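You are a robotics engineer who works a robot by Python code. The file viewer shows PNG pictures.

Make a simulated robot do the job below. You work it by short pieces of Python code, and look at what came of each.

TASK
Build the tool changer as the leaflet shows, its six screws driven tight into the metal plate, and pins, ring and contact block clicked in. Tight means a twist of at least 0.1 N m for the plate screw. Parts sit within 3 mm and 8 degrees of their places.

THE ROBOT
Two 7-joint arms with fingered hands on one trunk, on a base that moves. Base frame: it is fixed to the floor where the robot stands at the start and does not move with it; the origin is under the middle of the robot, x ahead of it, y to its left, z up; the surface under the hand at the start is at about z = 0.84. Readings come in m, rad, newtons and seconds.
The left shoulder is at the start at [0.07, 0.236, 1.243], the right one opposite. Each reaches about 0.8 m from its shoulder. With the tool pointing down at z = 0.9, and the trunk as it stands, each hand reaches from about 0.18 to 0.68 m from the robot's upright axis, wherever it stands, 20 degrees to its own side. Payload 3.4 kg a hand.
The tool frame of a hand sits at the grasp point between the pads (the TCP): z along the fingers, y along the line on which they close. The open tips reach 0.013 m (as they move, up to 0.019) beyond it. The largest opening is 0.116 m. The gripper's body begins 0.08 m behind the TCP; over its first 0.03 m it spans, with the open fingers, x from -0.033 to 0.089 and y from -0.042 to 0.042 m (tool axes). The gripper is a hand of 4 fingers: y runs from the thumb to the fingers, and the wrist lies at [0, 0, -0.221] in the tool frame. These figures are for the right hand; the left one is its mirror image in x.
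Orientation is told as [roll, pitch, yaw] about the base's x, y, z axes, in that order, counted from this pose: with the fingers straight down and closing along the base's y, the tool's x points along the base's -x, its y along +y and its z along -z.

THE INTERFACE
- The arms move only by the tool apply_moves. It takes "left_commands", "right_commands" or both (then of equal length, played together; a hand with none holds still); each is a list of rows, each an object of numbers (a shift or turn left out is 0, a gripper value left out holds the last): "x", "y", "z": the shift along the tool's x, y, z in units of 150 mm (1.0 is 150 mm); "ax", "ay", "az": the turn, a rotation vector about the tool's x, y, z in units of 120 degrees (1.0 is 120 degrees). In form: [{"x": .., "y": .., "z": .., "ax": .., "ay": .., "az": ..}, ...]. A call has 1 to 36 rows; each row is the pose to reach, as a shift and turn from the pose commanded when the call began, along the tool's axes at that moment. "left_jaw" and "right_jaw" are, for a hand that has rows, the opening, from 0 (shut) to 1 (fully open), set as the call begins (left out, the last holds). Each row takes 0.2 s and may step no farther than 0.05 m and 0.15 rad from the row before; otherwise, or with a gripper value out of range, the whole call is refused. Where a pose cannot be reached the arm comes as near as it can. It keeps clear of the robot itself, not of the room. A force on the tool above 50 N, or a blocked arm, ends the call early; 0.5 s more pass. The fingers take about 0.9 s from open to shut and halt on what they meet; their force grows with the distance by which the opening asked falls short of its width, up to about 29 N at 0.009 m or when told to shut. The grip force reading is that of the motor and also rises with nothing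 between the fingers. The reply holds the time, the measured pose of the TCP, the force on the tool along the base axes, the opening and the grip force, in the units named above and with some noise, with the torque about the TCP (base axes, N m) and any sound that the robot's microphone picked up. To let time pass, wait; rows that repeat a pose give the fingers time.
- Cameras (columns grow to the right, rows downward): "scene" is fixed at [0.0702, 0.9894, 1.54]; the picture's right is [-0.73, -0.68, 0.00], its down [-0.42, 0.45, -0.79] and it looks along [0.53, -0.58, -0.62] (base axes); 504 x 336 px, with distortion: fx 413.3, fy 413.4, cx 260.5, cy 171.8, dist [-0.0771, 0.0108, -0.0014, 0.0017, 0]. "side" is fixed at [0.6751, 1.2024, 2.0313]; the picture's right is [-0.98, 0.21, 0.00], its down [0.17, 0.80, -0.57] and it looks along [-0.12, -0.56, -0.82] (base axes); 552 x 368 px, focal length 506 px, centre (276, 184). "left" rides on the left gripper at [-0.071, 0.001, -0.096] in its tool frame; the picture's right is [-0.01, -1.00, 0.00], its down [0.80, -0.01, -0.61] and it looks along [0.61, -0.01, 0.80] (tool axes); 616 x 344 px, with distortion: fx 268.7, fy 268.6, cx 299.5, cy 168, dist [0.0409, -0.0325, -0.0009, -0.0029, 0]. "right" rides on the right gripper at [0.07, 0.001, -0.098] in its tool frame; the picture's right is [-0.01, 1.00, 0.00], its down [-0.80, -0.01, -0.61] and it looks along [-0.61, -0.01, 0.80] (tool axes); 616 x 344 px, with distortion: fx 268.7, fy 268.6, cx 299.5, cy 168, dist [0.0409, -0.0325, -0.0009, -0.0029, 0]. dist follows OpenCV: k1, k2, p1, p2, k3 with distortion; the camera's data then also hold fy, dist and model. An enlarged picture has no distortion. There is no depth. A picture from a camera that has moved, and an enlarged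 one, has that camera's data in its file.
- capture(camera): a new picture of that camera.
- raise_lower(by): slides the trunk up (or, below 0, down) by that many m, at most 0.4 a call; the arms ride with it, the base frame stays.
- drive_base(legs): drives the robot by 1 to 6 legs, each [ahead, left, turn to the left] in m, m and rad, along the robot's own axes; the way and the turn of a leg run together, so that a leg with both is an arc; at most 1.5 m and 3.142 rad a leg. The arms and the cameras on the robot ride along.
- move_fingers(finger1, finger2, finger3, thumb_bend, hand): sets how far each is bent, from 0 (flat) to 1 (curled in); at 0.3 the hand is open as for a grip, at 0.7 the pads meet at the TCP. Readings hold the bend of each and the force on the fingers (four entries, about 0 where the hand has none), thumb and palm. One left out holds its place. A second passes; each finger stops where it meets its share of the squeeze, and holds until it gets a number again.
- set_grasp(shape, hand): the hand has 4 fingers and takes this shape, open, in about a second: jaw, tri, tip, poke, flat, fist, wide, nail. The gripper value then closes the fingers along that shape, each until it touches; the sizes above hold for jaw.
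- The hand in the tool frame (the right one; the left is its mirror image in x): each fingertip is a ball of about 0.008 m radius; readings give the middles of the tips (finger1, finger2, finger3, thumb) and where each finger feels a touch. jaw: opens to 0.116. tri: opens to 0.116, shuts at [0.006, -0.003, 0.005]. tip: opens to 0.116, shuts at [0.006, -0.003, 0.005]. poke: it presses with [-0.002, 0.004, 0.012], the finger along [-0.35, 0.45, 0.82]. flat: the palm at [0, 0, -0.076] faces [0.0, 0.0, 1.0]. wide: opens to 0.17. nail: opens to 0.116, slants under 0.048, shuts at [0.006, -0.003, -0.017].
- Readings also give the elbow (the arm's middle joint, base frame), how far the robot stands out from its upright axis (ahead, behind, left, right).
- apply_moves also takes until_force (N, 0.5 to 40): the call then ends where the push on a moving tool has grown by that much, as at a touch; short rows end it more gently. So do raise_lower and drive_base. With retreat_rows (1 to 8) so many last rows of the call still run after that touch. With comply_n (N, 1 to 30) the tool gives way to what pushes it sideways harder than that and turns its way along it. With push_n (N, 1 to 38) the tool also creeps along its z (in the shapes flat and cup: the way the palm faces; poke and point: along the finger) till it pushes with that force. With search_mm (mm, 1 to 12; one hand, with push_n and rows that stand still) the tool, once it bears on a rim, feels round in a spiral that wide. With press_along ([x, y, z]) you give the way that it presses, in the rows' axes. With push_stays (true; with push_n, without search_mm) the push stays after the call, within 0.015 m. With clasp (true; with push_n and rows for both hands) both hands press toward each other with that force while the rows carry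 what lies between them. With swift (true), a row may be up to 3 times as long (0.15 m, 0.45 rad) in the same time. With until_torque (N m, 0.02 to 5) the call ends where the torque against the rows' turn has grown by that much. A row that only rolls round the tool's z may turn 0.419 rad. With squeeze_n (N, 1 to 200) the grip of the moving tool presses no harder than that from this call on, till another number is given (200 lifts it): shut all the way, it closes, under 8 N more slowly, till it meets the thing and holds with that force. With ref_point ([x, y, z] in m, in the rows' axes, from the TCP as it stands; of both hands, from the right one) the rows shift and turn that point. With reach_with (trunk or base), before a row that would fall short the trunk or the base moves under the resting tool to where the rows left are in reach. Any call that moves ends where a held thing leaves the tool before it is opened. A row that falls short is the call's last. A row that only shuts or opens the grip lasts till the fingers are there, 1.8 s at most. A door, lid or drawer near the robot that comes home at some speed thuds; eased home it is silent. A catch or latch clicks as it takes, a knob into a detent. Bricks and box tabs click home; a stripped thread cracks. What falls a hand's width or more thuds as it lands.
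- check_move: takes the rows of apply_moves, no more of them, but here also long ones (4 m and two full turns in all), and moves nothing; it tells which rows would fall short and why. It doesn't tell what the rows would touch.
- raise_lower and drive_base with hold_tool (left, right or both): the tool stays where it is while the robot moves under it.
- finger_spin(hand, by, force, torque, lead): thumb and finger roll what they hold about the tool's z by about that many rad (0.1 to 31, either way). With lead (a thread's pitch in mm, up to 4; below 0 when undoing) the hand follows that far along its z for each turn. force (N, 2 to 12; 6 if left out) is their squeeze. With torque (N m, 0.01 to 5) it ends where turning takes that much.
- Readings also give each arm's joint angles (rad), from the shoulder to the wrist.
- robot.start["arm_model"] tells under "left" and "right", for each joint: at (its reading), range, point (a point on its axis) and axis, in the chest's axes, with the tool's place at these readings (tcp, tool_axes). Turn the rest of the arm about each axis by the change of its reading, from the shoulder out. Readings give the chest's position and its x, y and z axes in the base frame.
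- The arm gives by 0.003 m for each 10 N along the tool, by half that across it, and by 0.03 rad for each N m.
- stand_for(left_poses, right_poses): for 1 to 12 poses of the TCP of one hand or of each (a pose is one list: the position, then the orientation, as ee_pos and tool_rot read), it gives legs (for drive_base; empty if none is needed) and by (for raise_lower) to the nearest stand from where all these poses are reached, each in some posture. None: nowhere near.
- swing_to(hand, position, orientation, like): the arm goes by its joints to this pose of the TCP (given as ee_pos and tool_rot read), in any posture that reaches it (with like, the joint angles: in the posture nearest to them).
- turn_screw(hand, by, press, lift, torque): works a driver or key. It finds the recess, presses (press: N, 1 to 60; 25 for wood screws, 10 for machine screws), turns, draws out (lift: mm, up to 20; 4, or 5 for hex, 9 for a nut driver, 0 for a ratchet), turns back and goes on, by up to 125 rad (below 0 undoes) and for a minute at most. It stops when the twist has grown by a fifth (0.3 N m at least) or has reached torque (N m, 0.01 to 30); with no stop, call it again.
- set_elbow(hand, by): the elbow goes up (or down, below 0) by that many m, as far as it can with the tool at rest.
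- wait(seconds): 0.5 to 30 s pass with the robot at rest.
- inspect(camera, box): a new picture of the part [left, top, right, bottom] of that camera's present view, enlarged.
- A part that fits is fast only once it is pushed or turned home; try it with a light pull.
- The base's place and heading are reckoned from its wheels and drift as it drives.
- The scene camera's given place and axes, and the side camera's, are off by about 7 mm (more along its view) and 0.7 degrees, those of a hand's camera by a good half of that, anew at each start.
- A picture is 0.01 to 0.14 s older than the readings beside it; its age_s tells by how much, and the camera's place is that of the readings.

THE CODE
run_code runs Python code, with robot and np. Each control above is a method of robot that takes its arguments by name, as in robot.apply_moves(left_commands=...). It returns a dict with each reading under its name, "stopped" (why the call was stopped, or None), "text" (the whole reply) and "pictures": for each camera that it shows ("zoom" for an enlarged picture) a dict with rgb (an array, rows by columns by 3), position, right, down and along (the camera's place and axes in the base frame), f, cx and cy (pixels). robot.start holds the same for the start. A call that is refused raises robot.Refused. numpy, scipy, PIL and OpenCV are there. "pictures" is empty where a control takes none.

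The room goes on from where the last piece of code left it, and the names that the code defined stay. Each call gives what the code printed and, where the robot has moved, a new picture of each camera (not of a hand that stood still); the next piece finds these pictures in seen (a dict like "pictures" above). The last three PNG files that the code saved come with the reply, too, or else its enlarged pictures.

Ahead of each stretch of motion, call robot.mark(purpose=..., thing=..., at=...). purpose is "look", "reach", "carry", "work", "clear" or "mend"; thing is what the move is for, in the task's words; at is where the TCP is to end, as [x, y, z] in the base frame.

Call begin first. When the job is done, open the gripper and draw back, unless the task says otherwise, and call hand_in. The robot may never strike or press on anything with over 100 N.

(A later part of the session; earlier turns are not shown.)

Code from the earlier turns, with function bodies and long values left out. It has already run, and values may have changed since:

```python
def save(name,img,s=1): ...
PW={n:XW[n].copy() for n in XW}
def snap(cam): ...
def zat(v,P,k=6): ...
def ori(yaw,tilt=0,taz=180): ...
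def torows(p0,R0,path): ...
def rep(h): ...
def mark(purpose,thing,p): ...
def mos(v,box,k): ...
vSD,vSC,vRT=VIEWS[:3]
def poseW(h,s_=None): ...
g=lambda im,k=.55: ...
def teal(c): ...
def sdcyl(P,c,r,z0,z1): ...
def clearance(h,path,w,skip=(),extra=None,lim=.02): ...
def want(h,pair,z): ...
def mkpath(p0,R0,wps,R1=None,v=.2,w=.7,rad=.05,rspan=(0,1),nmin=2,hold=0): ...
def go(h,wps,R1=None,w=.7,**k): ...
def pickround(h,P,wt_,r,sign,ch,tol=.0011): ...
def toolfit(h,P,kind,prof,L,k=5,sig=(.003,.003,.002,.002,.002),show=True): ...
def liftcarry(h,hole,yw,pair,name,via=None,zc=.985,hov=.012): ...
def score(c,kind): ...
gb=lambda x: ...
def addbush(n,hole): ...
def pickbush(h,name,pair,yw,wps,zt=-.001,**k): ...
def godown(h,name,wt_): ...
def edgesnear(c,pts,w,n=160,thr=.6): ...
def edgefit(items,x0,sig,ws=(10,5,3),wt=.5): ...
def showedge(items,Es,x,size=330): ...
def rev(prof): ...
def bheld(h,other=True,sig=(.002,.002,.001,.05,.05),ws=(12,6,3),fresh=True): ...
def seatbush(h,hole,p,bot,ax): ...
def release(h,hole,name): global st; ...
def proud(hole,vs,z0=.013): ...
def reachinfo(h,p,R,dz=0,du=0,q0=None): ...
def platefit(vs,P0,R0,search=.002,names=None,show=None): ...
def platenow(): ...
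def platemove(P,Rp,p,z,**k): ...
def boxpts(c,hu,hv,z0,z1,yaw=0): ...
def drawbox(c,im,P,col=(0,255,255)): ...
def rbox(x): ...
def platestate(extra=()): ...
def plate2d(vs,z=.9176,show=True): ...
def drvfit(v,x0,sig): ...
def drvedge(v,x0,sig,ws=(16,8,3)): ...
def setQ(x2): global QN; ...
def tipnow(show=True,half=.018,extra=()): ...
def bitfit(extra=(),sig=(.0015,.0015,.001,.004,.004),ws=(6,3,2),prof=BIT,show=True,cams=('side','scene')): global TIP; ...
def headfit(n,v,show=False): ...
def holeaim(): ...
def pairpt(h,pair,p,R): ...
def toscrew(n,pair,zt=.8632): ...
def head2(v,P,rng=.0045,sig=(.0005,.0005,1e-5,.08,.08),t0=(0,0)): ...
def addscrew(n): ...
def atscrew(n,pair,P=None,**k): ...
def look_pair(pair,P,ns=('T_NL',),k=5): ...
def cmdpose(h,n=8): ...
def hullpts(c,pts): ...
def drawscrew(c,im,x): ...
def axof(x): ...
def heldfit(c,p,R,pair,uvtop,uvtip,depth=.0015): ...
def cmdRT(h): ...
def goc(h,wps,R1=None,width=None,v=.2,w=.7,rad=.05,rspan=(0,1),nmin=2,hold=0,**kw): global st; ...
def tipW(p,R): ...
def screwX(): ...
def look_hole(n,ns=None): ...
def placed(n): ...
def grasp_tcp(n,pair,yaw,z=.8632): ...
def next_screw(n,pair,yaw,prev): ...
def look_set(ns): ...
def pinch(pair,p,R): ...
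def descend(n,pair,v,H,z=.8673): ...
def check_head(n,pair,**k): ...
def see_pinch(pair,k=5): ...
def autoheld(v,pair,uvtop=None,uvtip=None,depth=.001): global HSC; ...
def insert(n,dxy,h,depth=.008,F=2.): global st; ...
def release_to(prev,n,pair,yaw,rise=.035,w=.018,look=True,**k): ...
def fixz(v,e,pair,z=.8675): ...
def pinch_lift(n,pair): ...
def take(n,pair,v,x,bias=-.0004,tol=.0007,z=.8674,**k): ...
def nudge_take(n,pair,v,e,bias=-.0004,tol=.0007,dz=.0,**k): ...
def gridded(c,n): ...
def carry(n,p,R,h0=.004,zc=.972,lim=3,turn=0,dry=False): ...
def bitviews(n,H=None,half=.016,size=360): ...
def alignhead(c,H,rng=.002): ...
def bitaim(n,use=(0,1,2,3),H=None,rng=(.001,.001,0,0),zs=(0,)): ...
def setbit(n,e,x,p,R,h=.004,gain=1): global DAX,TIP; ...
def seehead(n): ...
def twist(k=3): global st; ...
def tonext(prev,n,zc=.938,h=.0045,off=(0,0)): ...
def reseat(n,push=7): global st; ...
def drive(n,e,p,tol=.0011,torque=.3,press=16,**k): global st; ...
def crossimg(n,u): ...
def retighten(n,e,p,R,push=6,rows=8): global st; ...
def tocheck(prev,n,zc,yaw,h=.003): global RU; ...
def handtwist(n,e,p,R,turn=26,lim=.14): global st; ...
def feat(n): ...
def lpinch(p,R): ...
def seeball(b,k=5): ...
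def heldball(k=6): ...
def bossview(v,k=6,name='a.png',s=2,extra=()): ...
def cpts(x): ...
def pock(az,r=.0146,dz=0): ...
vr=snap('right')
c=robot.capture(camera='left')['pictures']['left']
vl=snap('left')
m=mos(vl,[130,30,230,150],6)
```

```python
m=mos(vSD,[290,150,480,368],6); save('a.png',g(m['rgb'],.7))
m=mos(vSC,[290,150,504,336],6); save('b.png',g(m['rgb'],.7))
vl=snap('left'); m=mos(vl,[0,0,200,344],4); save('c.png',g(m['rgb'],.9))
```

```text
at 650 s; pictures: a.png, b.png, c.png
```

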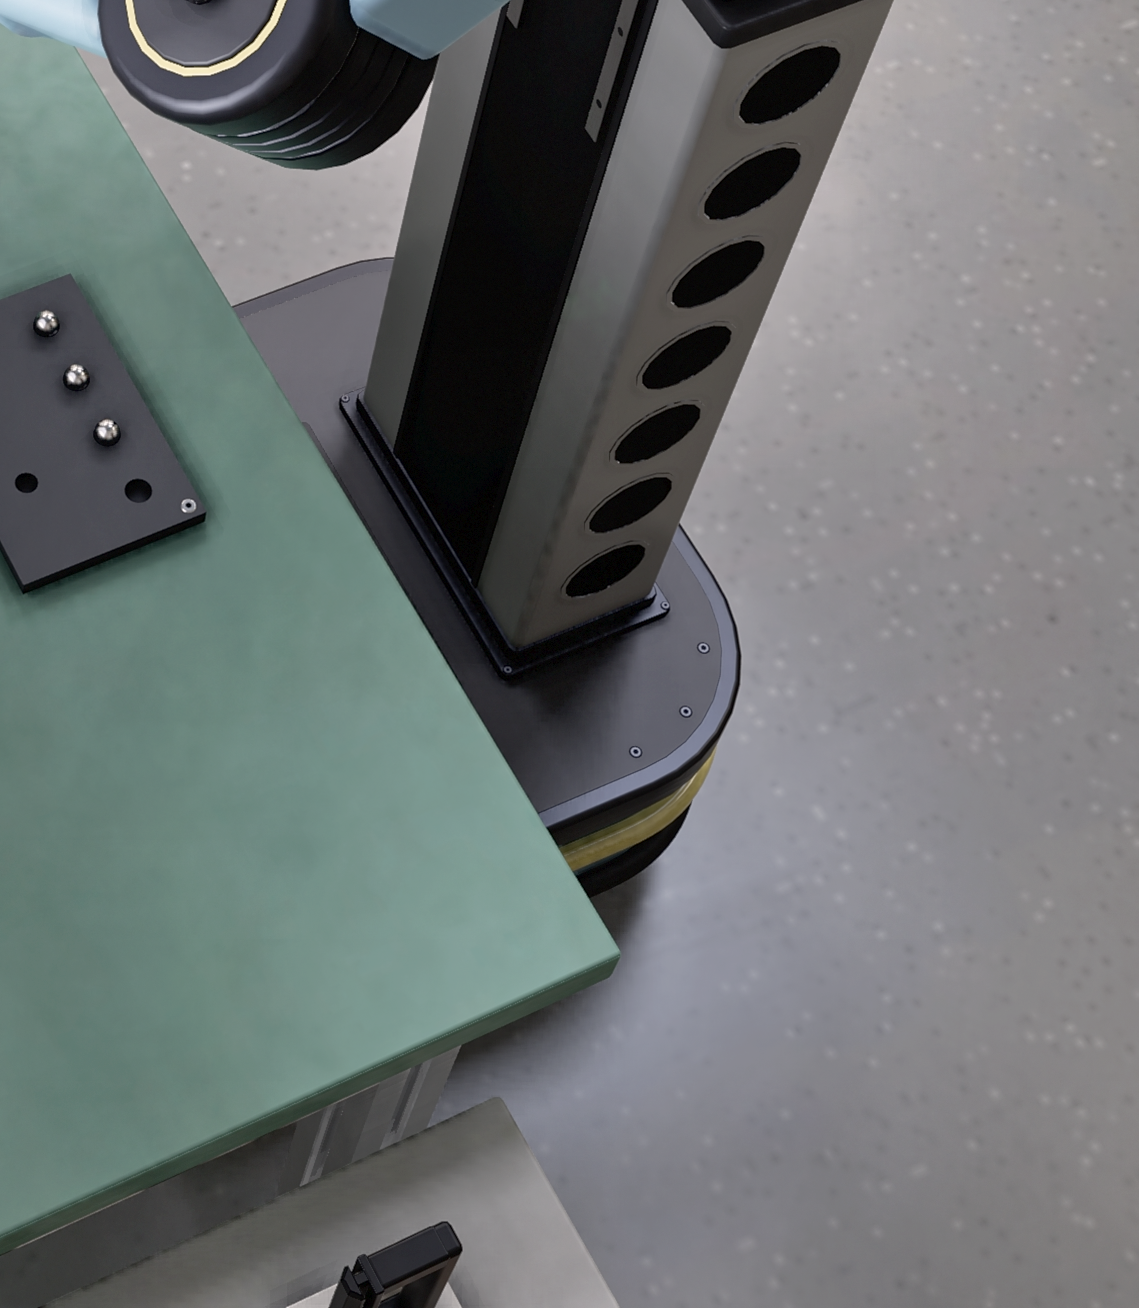

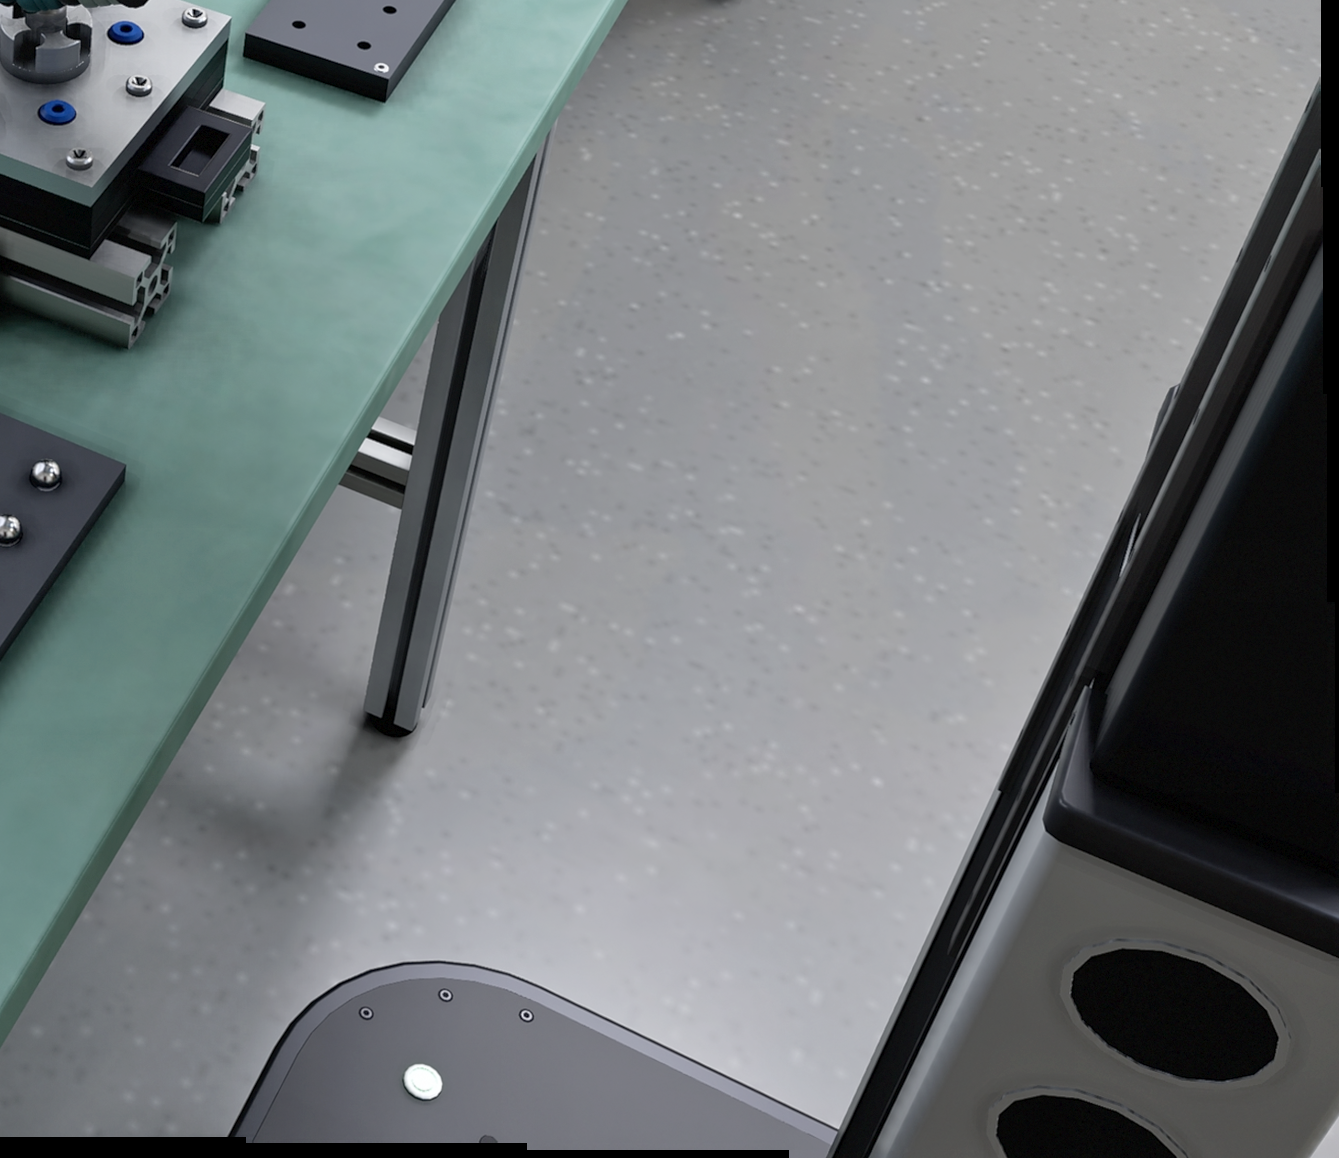

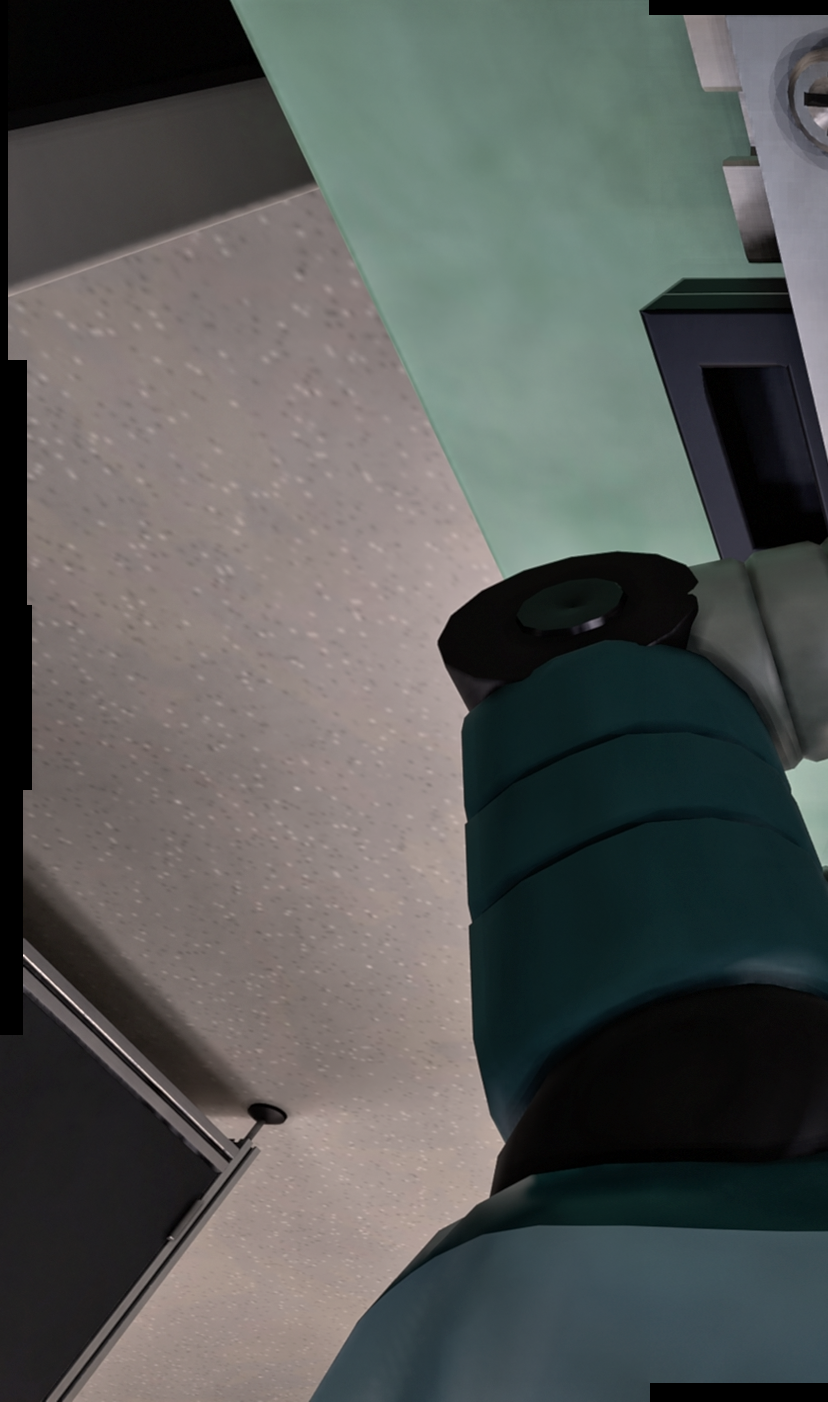

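```python
m=mos(vSD,[50,0,290,160],6); save('a.png',g(m['rgb'],.7))
m=mos(vSC,[310,40,470,180],6); save('b.png',g(m['rgb'],.7),1.3)
m=mos(vSD,[70,120,260,368],5); save('c.png',g(m['rgb'],.7))
```

```text
at 650 s; pictures: a.png, b.png, c.png
```

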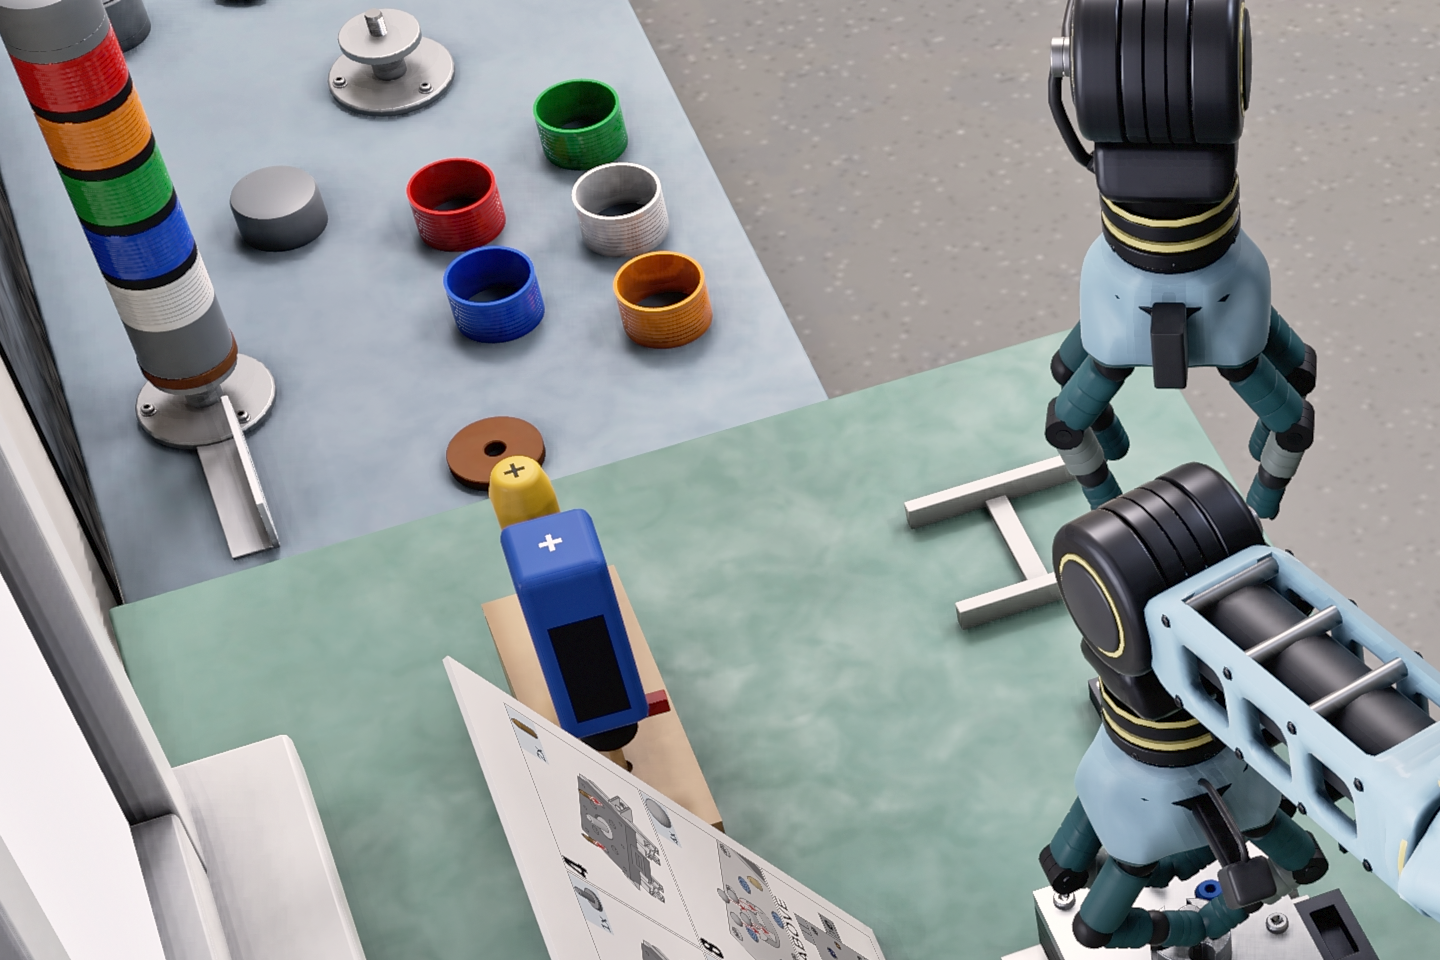

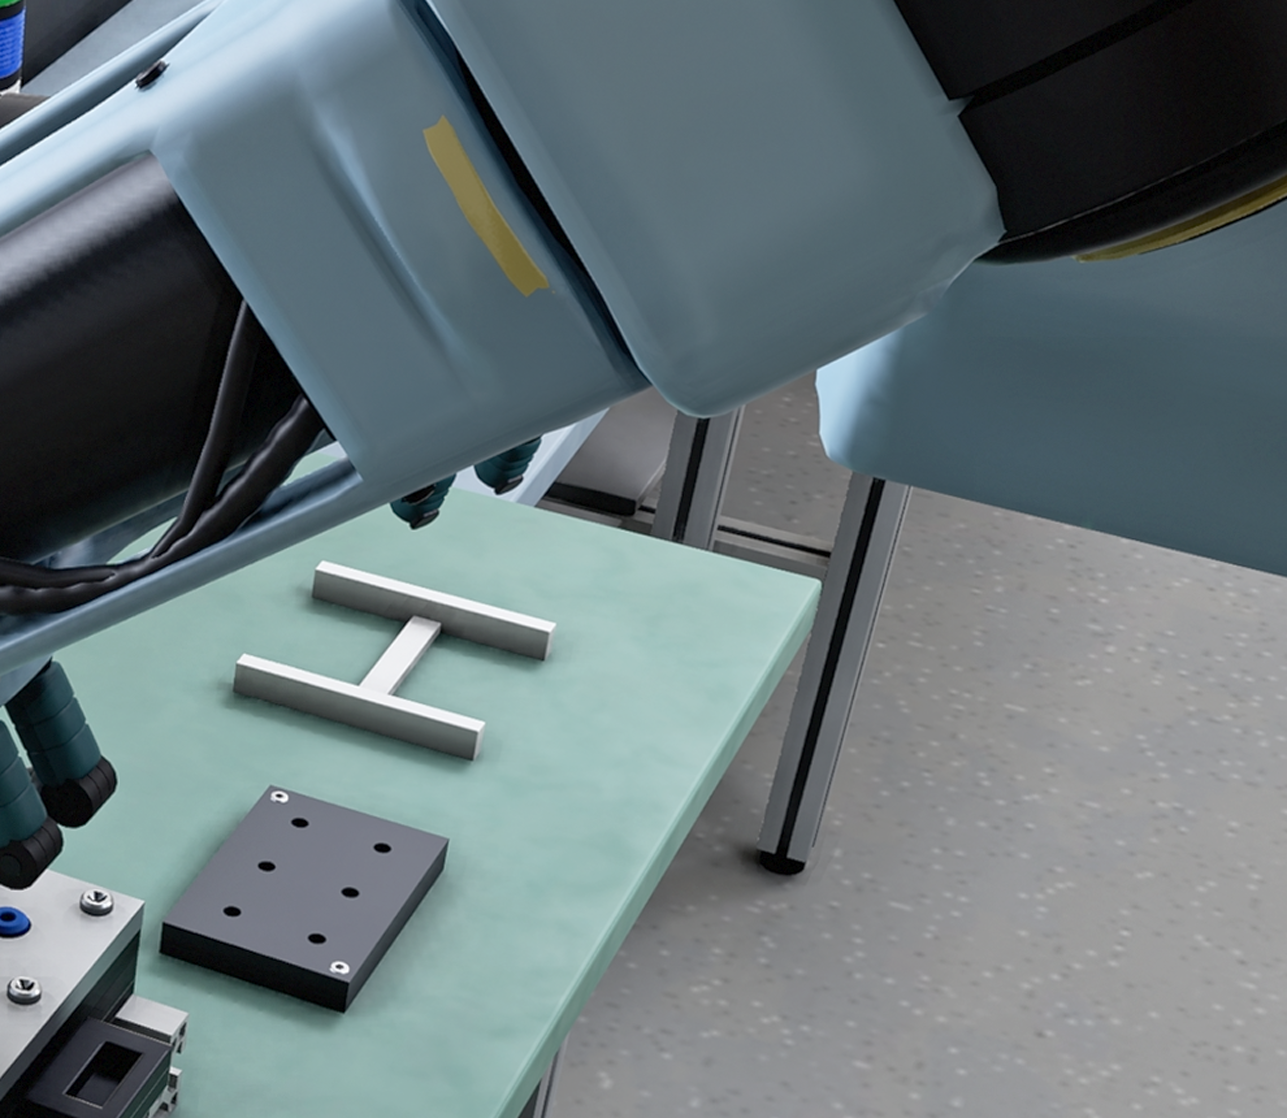

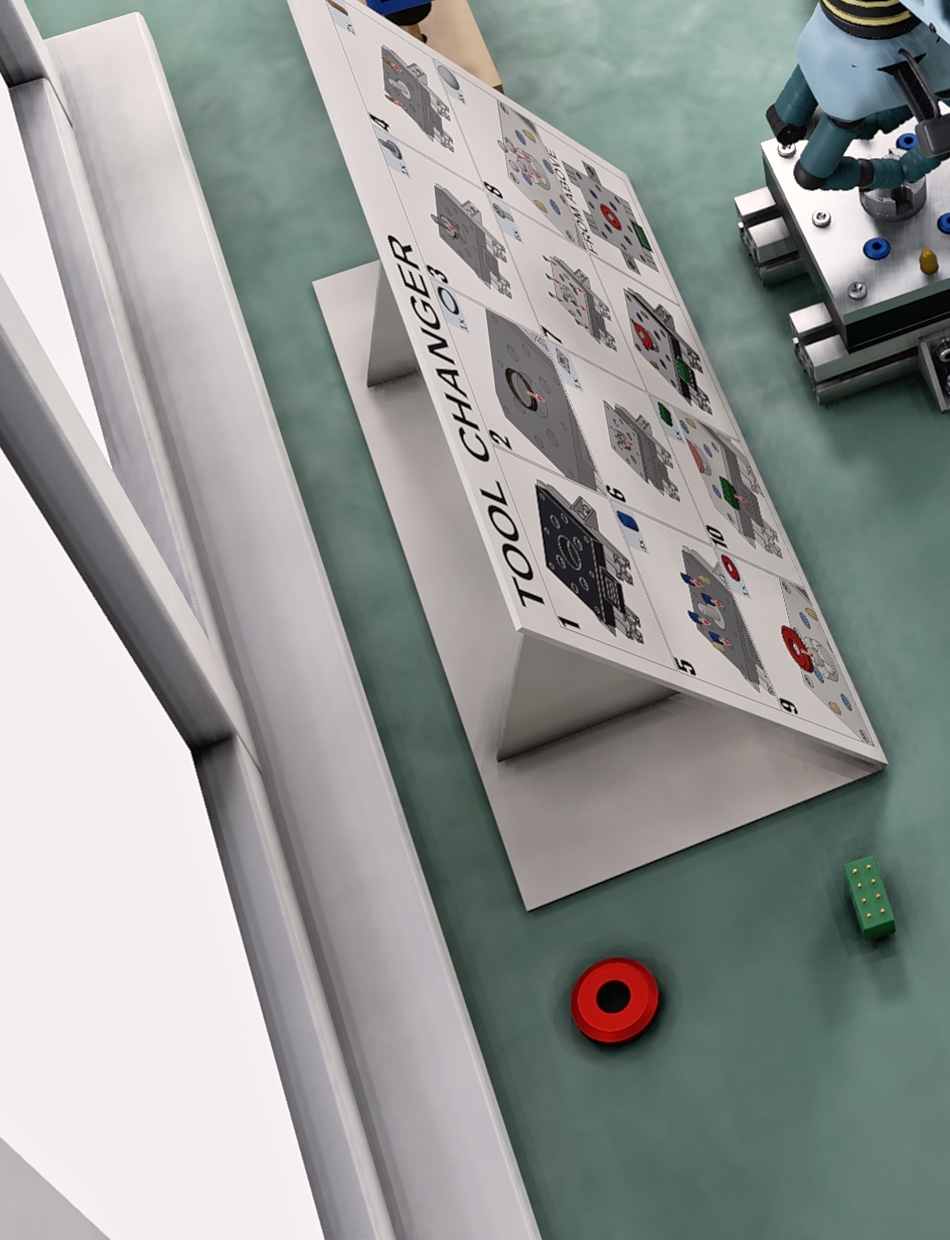

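```python
vr=snap('right'); m=mos(vr,[200,110,420,280],6); save('a.png',g(m['rgb'],.6))
m=mos(vr,[380,0,616,260],5); save('b.png',g(m['rgb'],.6))
m=mos(vSD,[230,0,400,160],6); save('c.png',g(m['rgb'],.8))
```

```text
at 650 s; pictures: a.png, b.png, c.png
```

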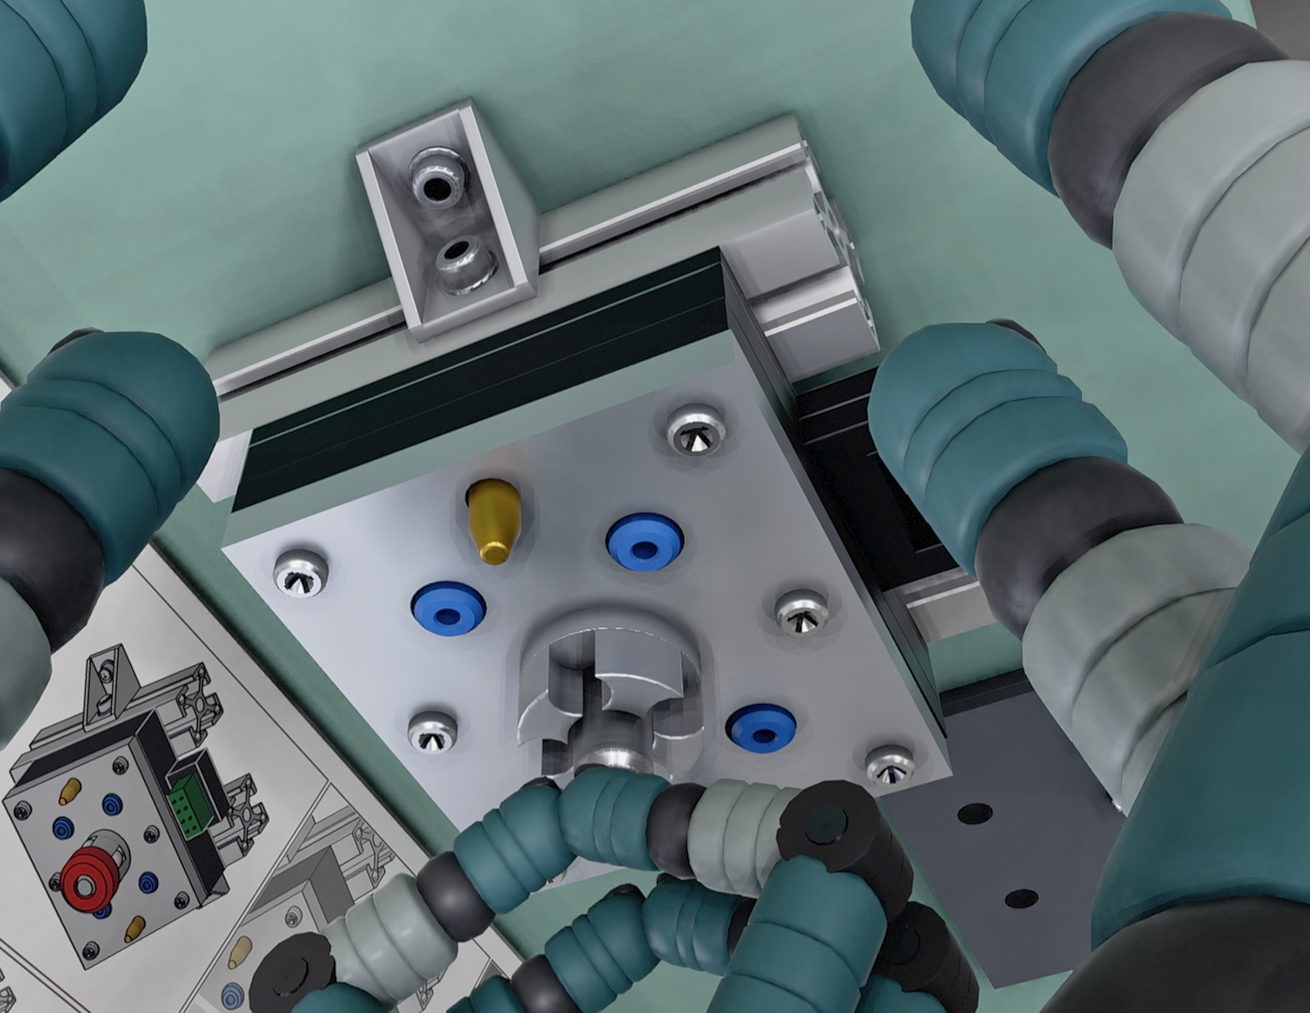

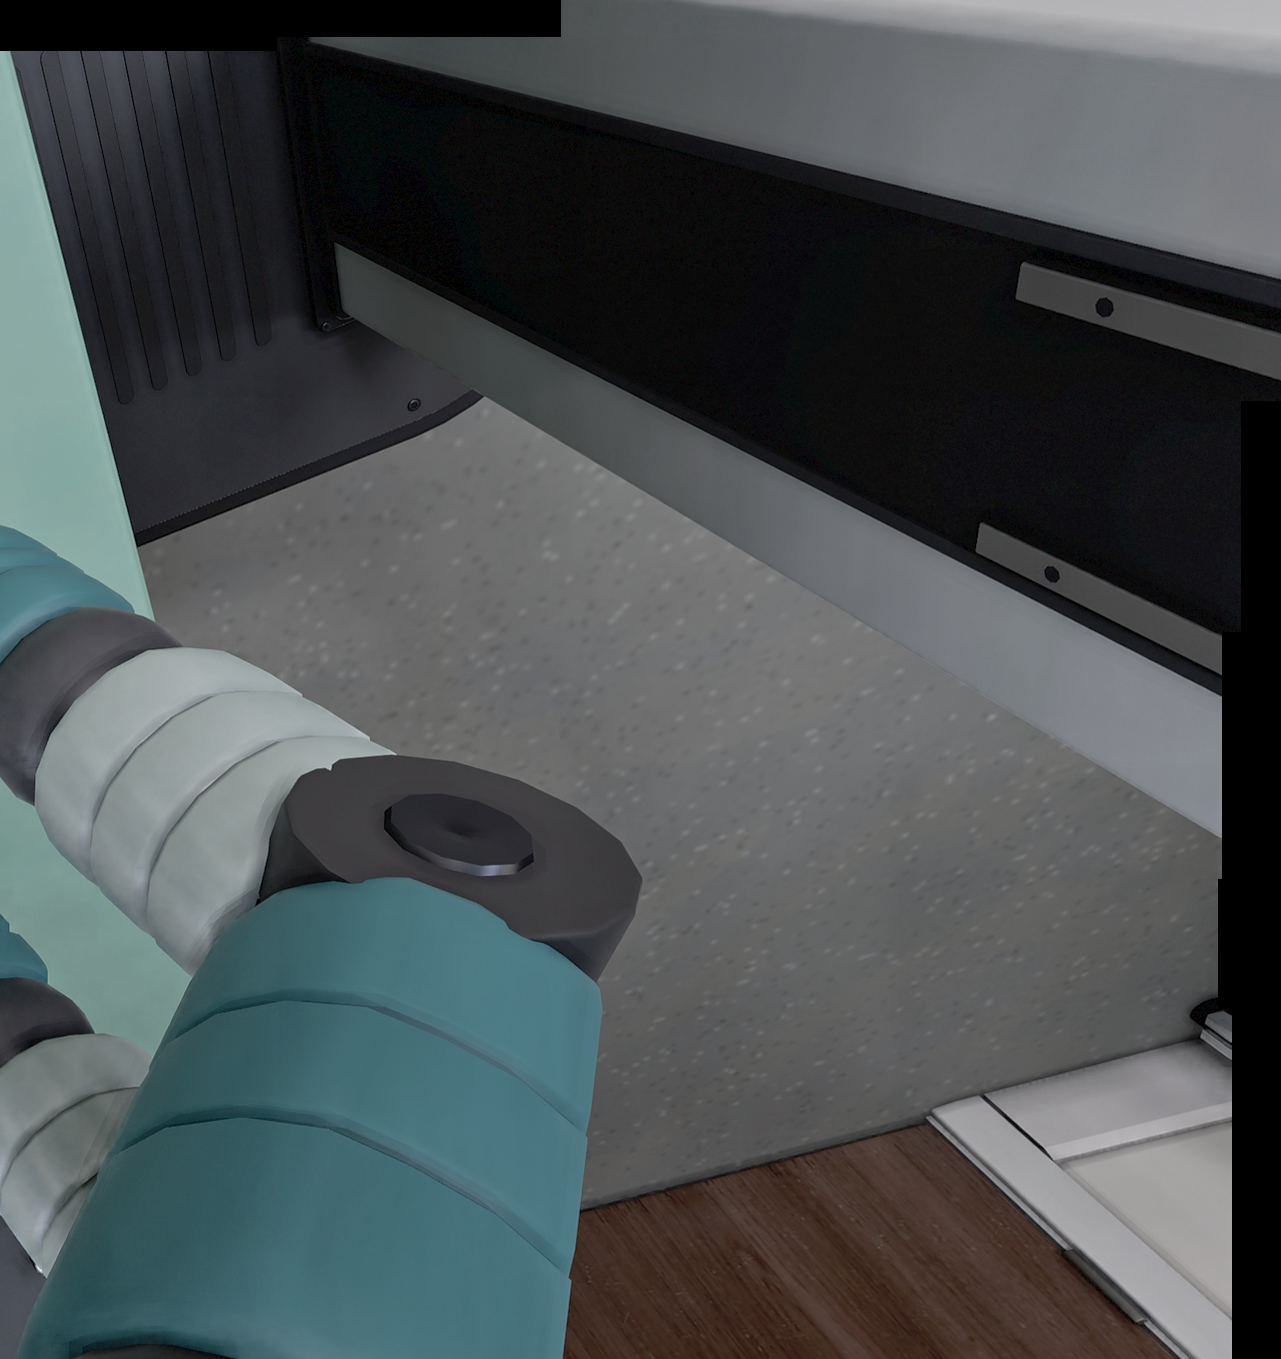

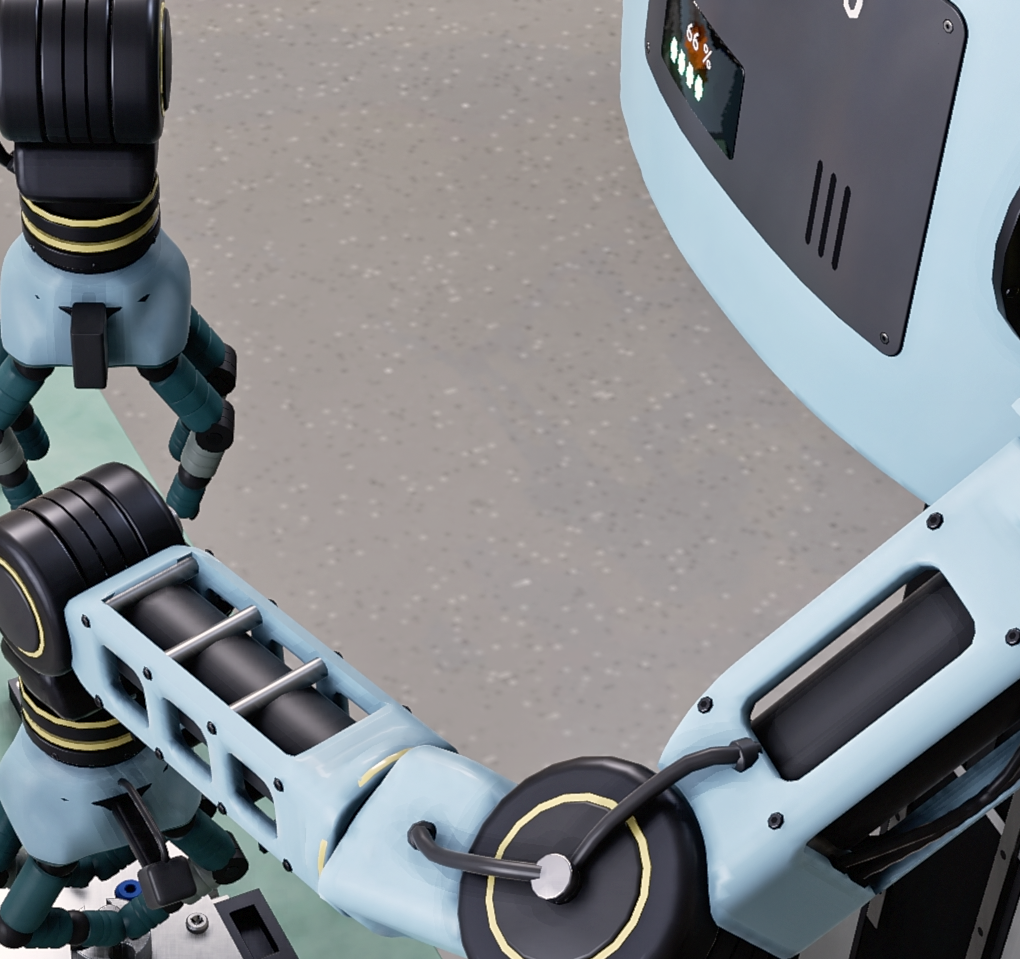

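```python
R1=ori(88); tgt=PW['ball3']+[0,.0192,.05]; p0,R0=poseW('left')
wps=[p0+[0,.01,.02],[-.05,.15,.965],tgt]
path=mkpath(p0,R0,wps,R1,v=.2,rad=.06); clearance('left',[(p0,R0)]+path,.02)
rows=torows(p0,R0,path)
mark('mend','steel ball 1',tgt)
st=robot.apply_moves(left_commands=rows,right_commands=[dict(x=0.)]*len(rows),left_jaw=.022/.116,right_jaw=1.); rep('left')
vl=snap('left'); m=mos(vl,[100,0,516,300],3); save('a.png',g(m['rgb'],.7))
vr=snap('right'); m=mos(vr,[100,0,516,300],3); save('b.png',g(m['rgb'],.7))
m=mos(vSD,[170,40,330,210],6); save('c.png',g(m['rgb'],.7))
```

```text
clearance {'fixture': (17.9, 0.0, 4), 'rod': (3.0, 0.12, 4), 'bNL': (14.5, 0.0, 4), 'bFL': (14.5, 0.0, 4), 'bFR': (15.9, 0.0, 4), 'bNR': (16.0, 0.0, 4), 'boss': (1.1, 0.0, 4), 'plate': (17.9, 0.0, 4)}
left t 652.2 W [-82.2 238.2 901.5] rpy [ 0.05  0.05 88.42] F [-0.2 -0.4  0.1] T [-0.03 -0.01 -0.01] w 0.0223 ff [0.0, 0.1, 0.0, 0.1, 0.0, 0.0] stop None
   tips [[-19.2, 18.9, -17.1], [19.0, 19.4, -17.4], [19.2, -19.9, -17.0], [-18.9, -19.0, -16.9]] q [0.71, 0.916, -1.632, 2.0, -2.412, 1.168, 1.269] elbow [-0.18  0.5   1.26] chest z 1.4045
   > left joints allow a turn about the tool's z of: [4.712, -2.443]
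   > right joints allow a turn about the tool's z of: [5.236, -1.396]
   > stops so far: 1, the hardest at 62 N
at 652 s; pictures: scene, right, left, side, a.png, b.png, c.png
```

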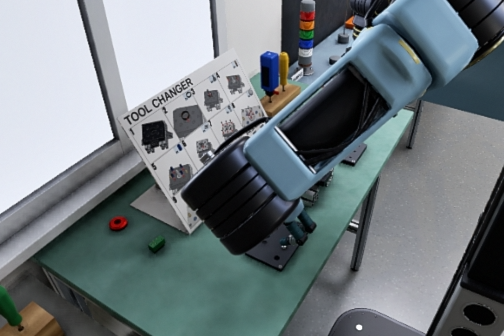

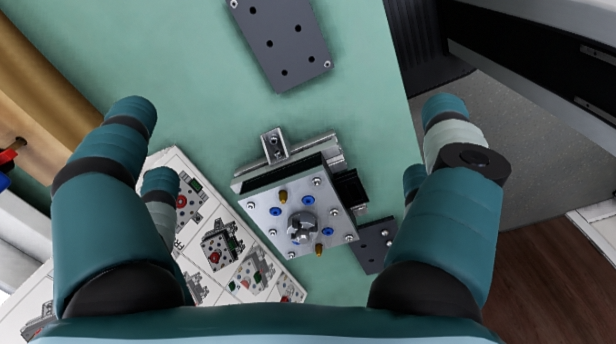

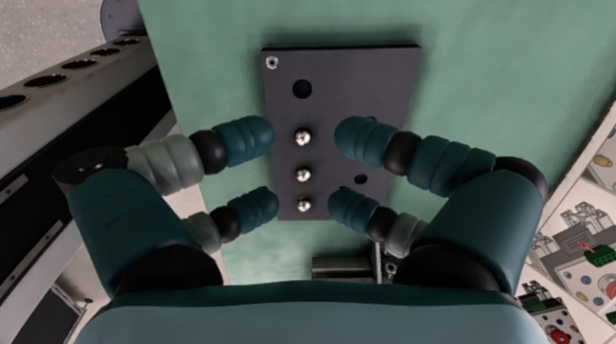

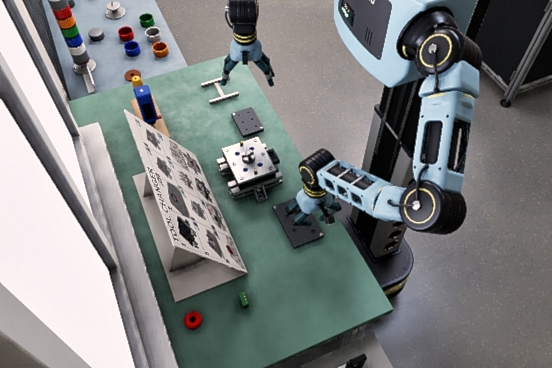

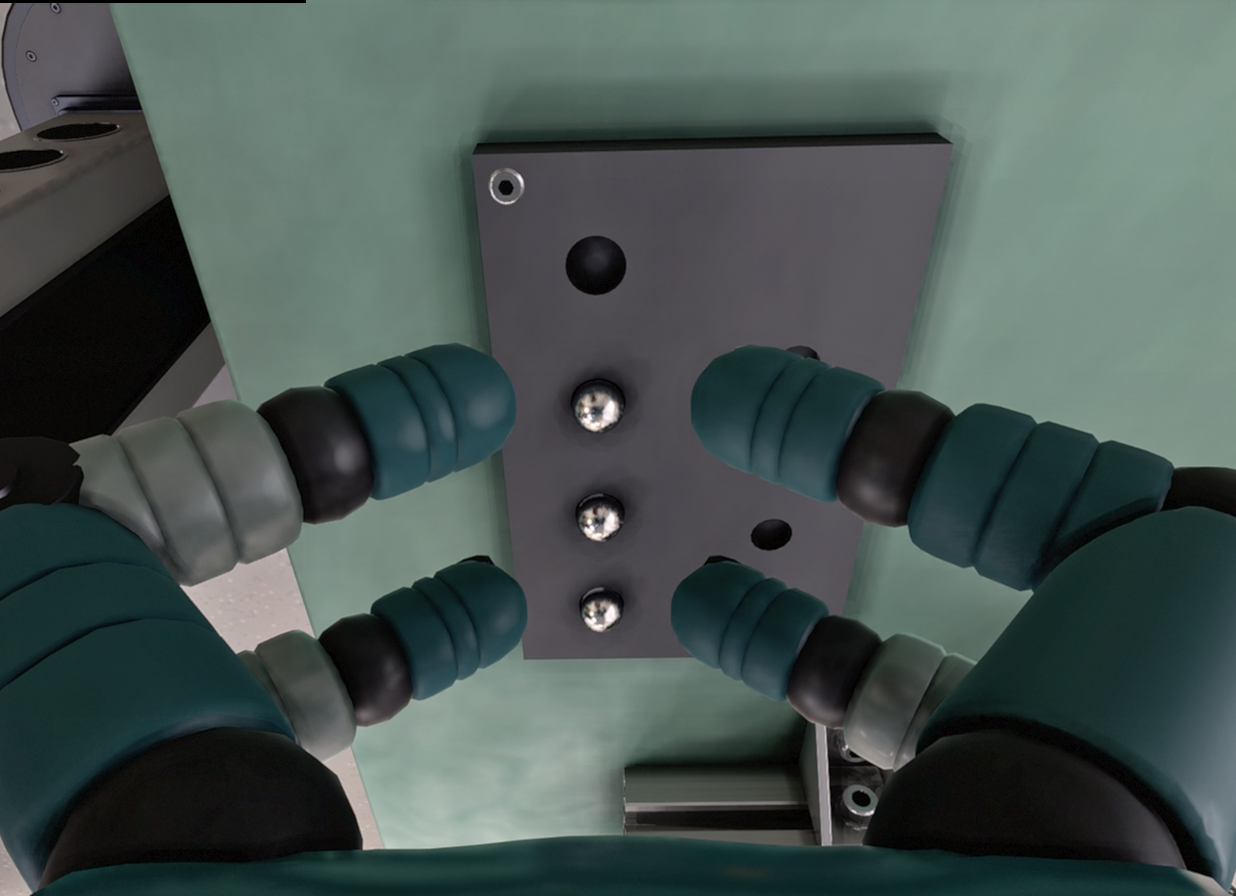

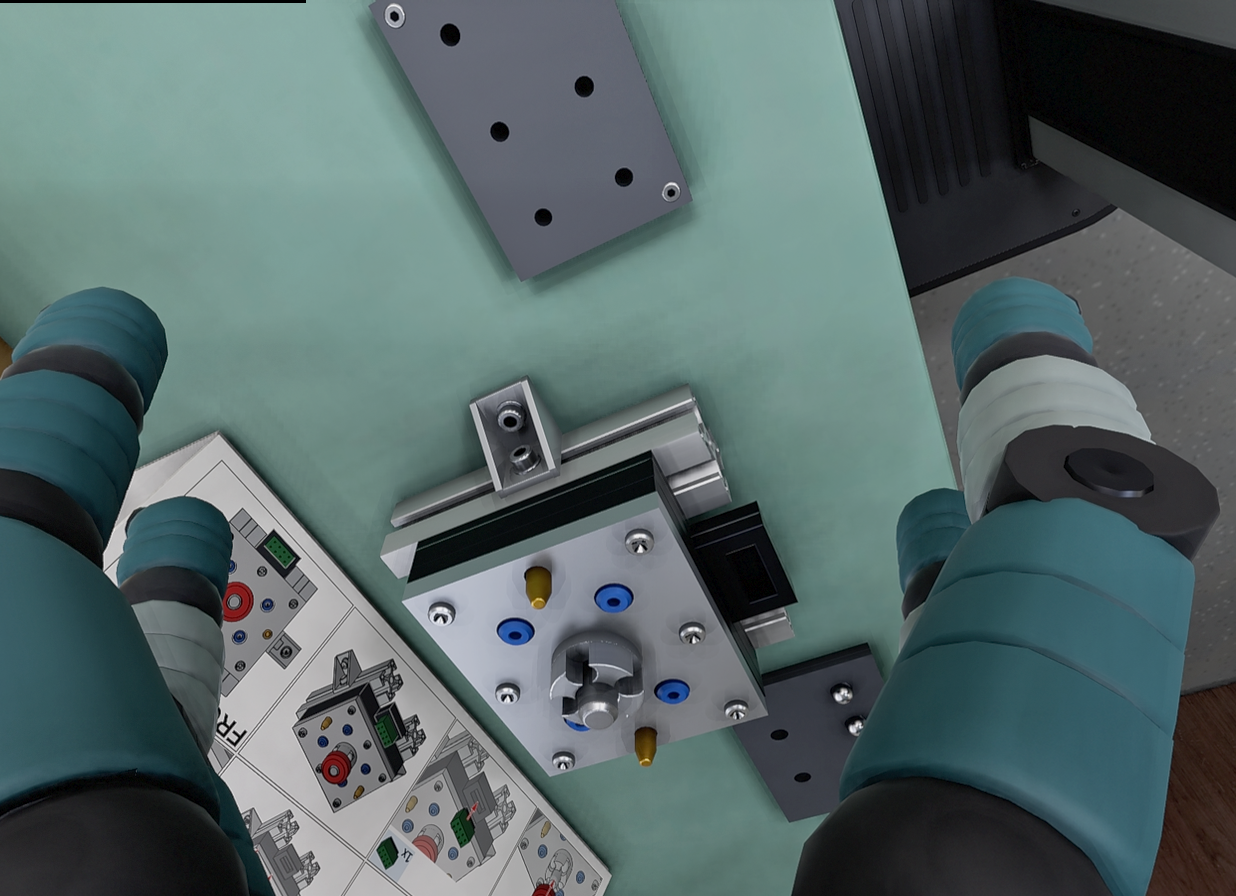

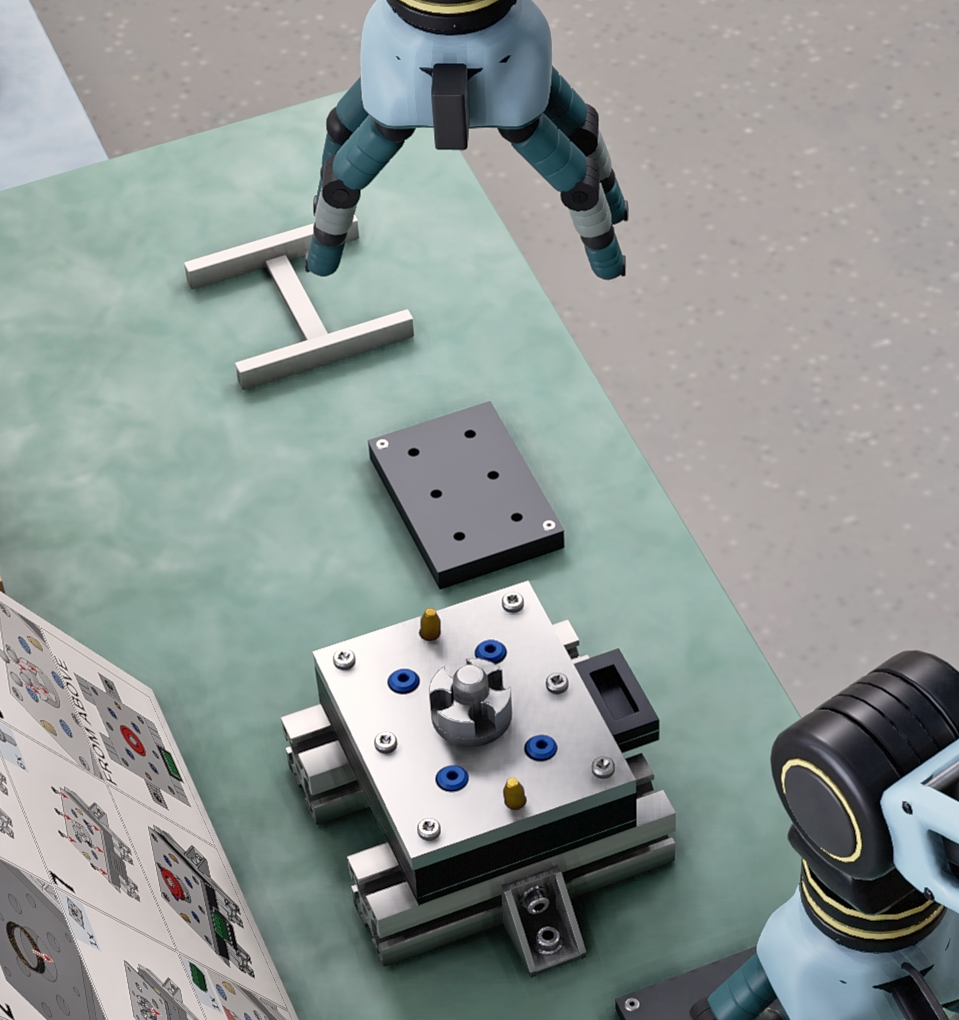

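```python
c=zat(vl,PW['ball4'],6); save('a.png',g(c['rgb'],.4),1.5)
m=mos(vSD,[200,280,552,368],5); save('b.png',g(m['rgb'],.7))
m=mos(vSC,[0,170,300,336],5); save('c.png',g(m['rgb'],.6))
import os; print(os.getcwd(), sorted(os.listdir('.'))[-20:])
```

```text
/workdir/runs/start0 ['.link', '.mark', '.new', '.shown', 'a.png', 'b.png', 'c.png', 'leaf.png', 'leafr.png', 'now.json', 'o.png', 'pics', 'printed.txt', 'rt.png', 'rt1.png', 'rt2.png', 'sc.png', 'side.png', 't.png']
at 652 s; pictures: a.png, b.png, c.png
```

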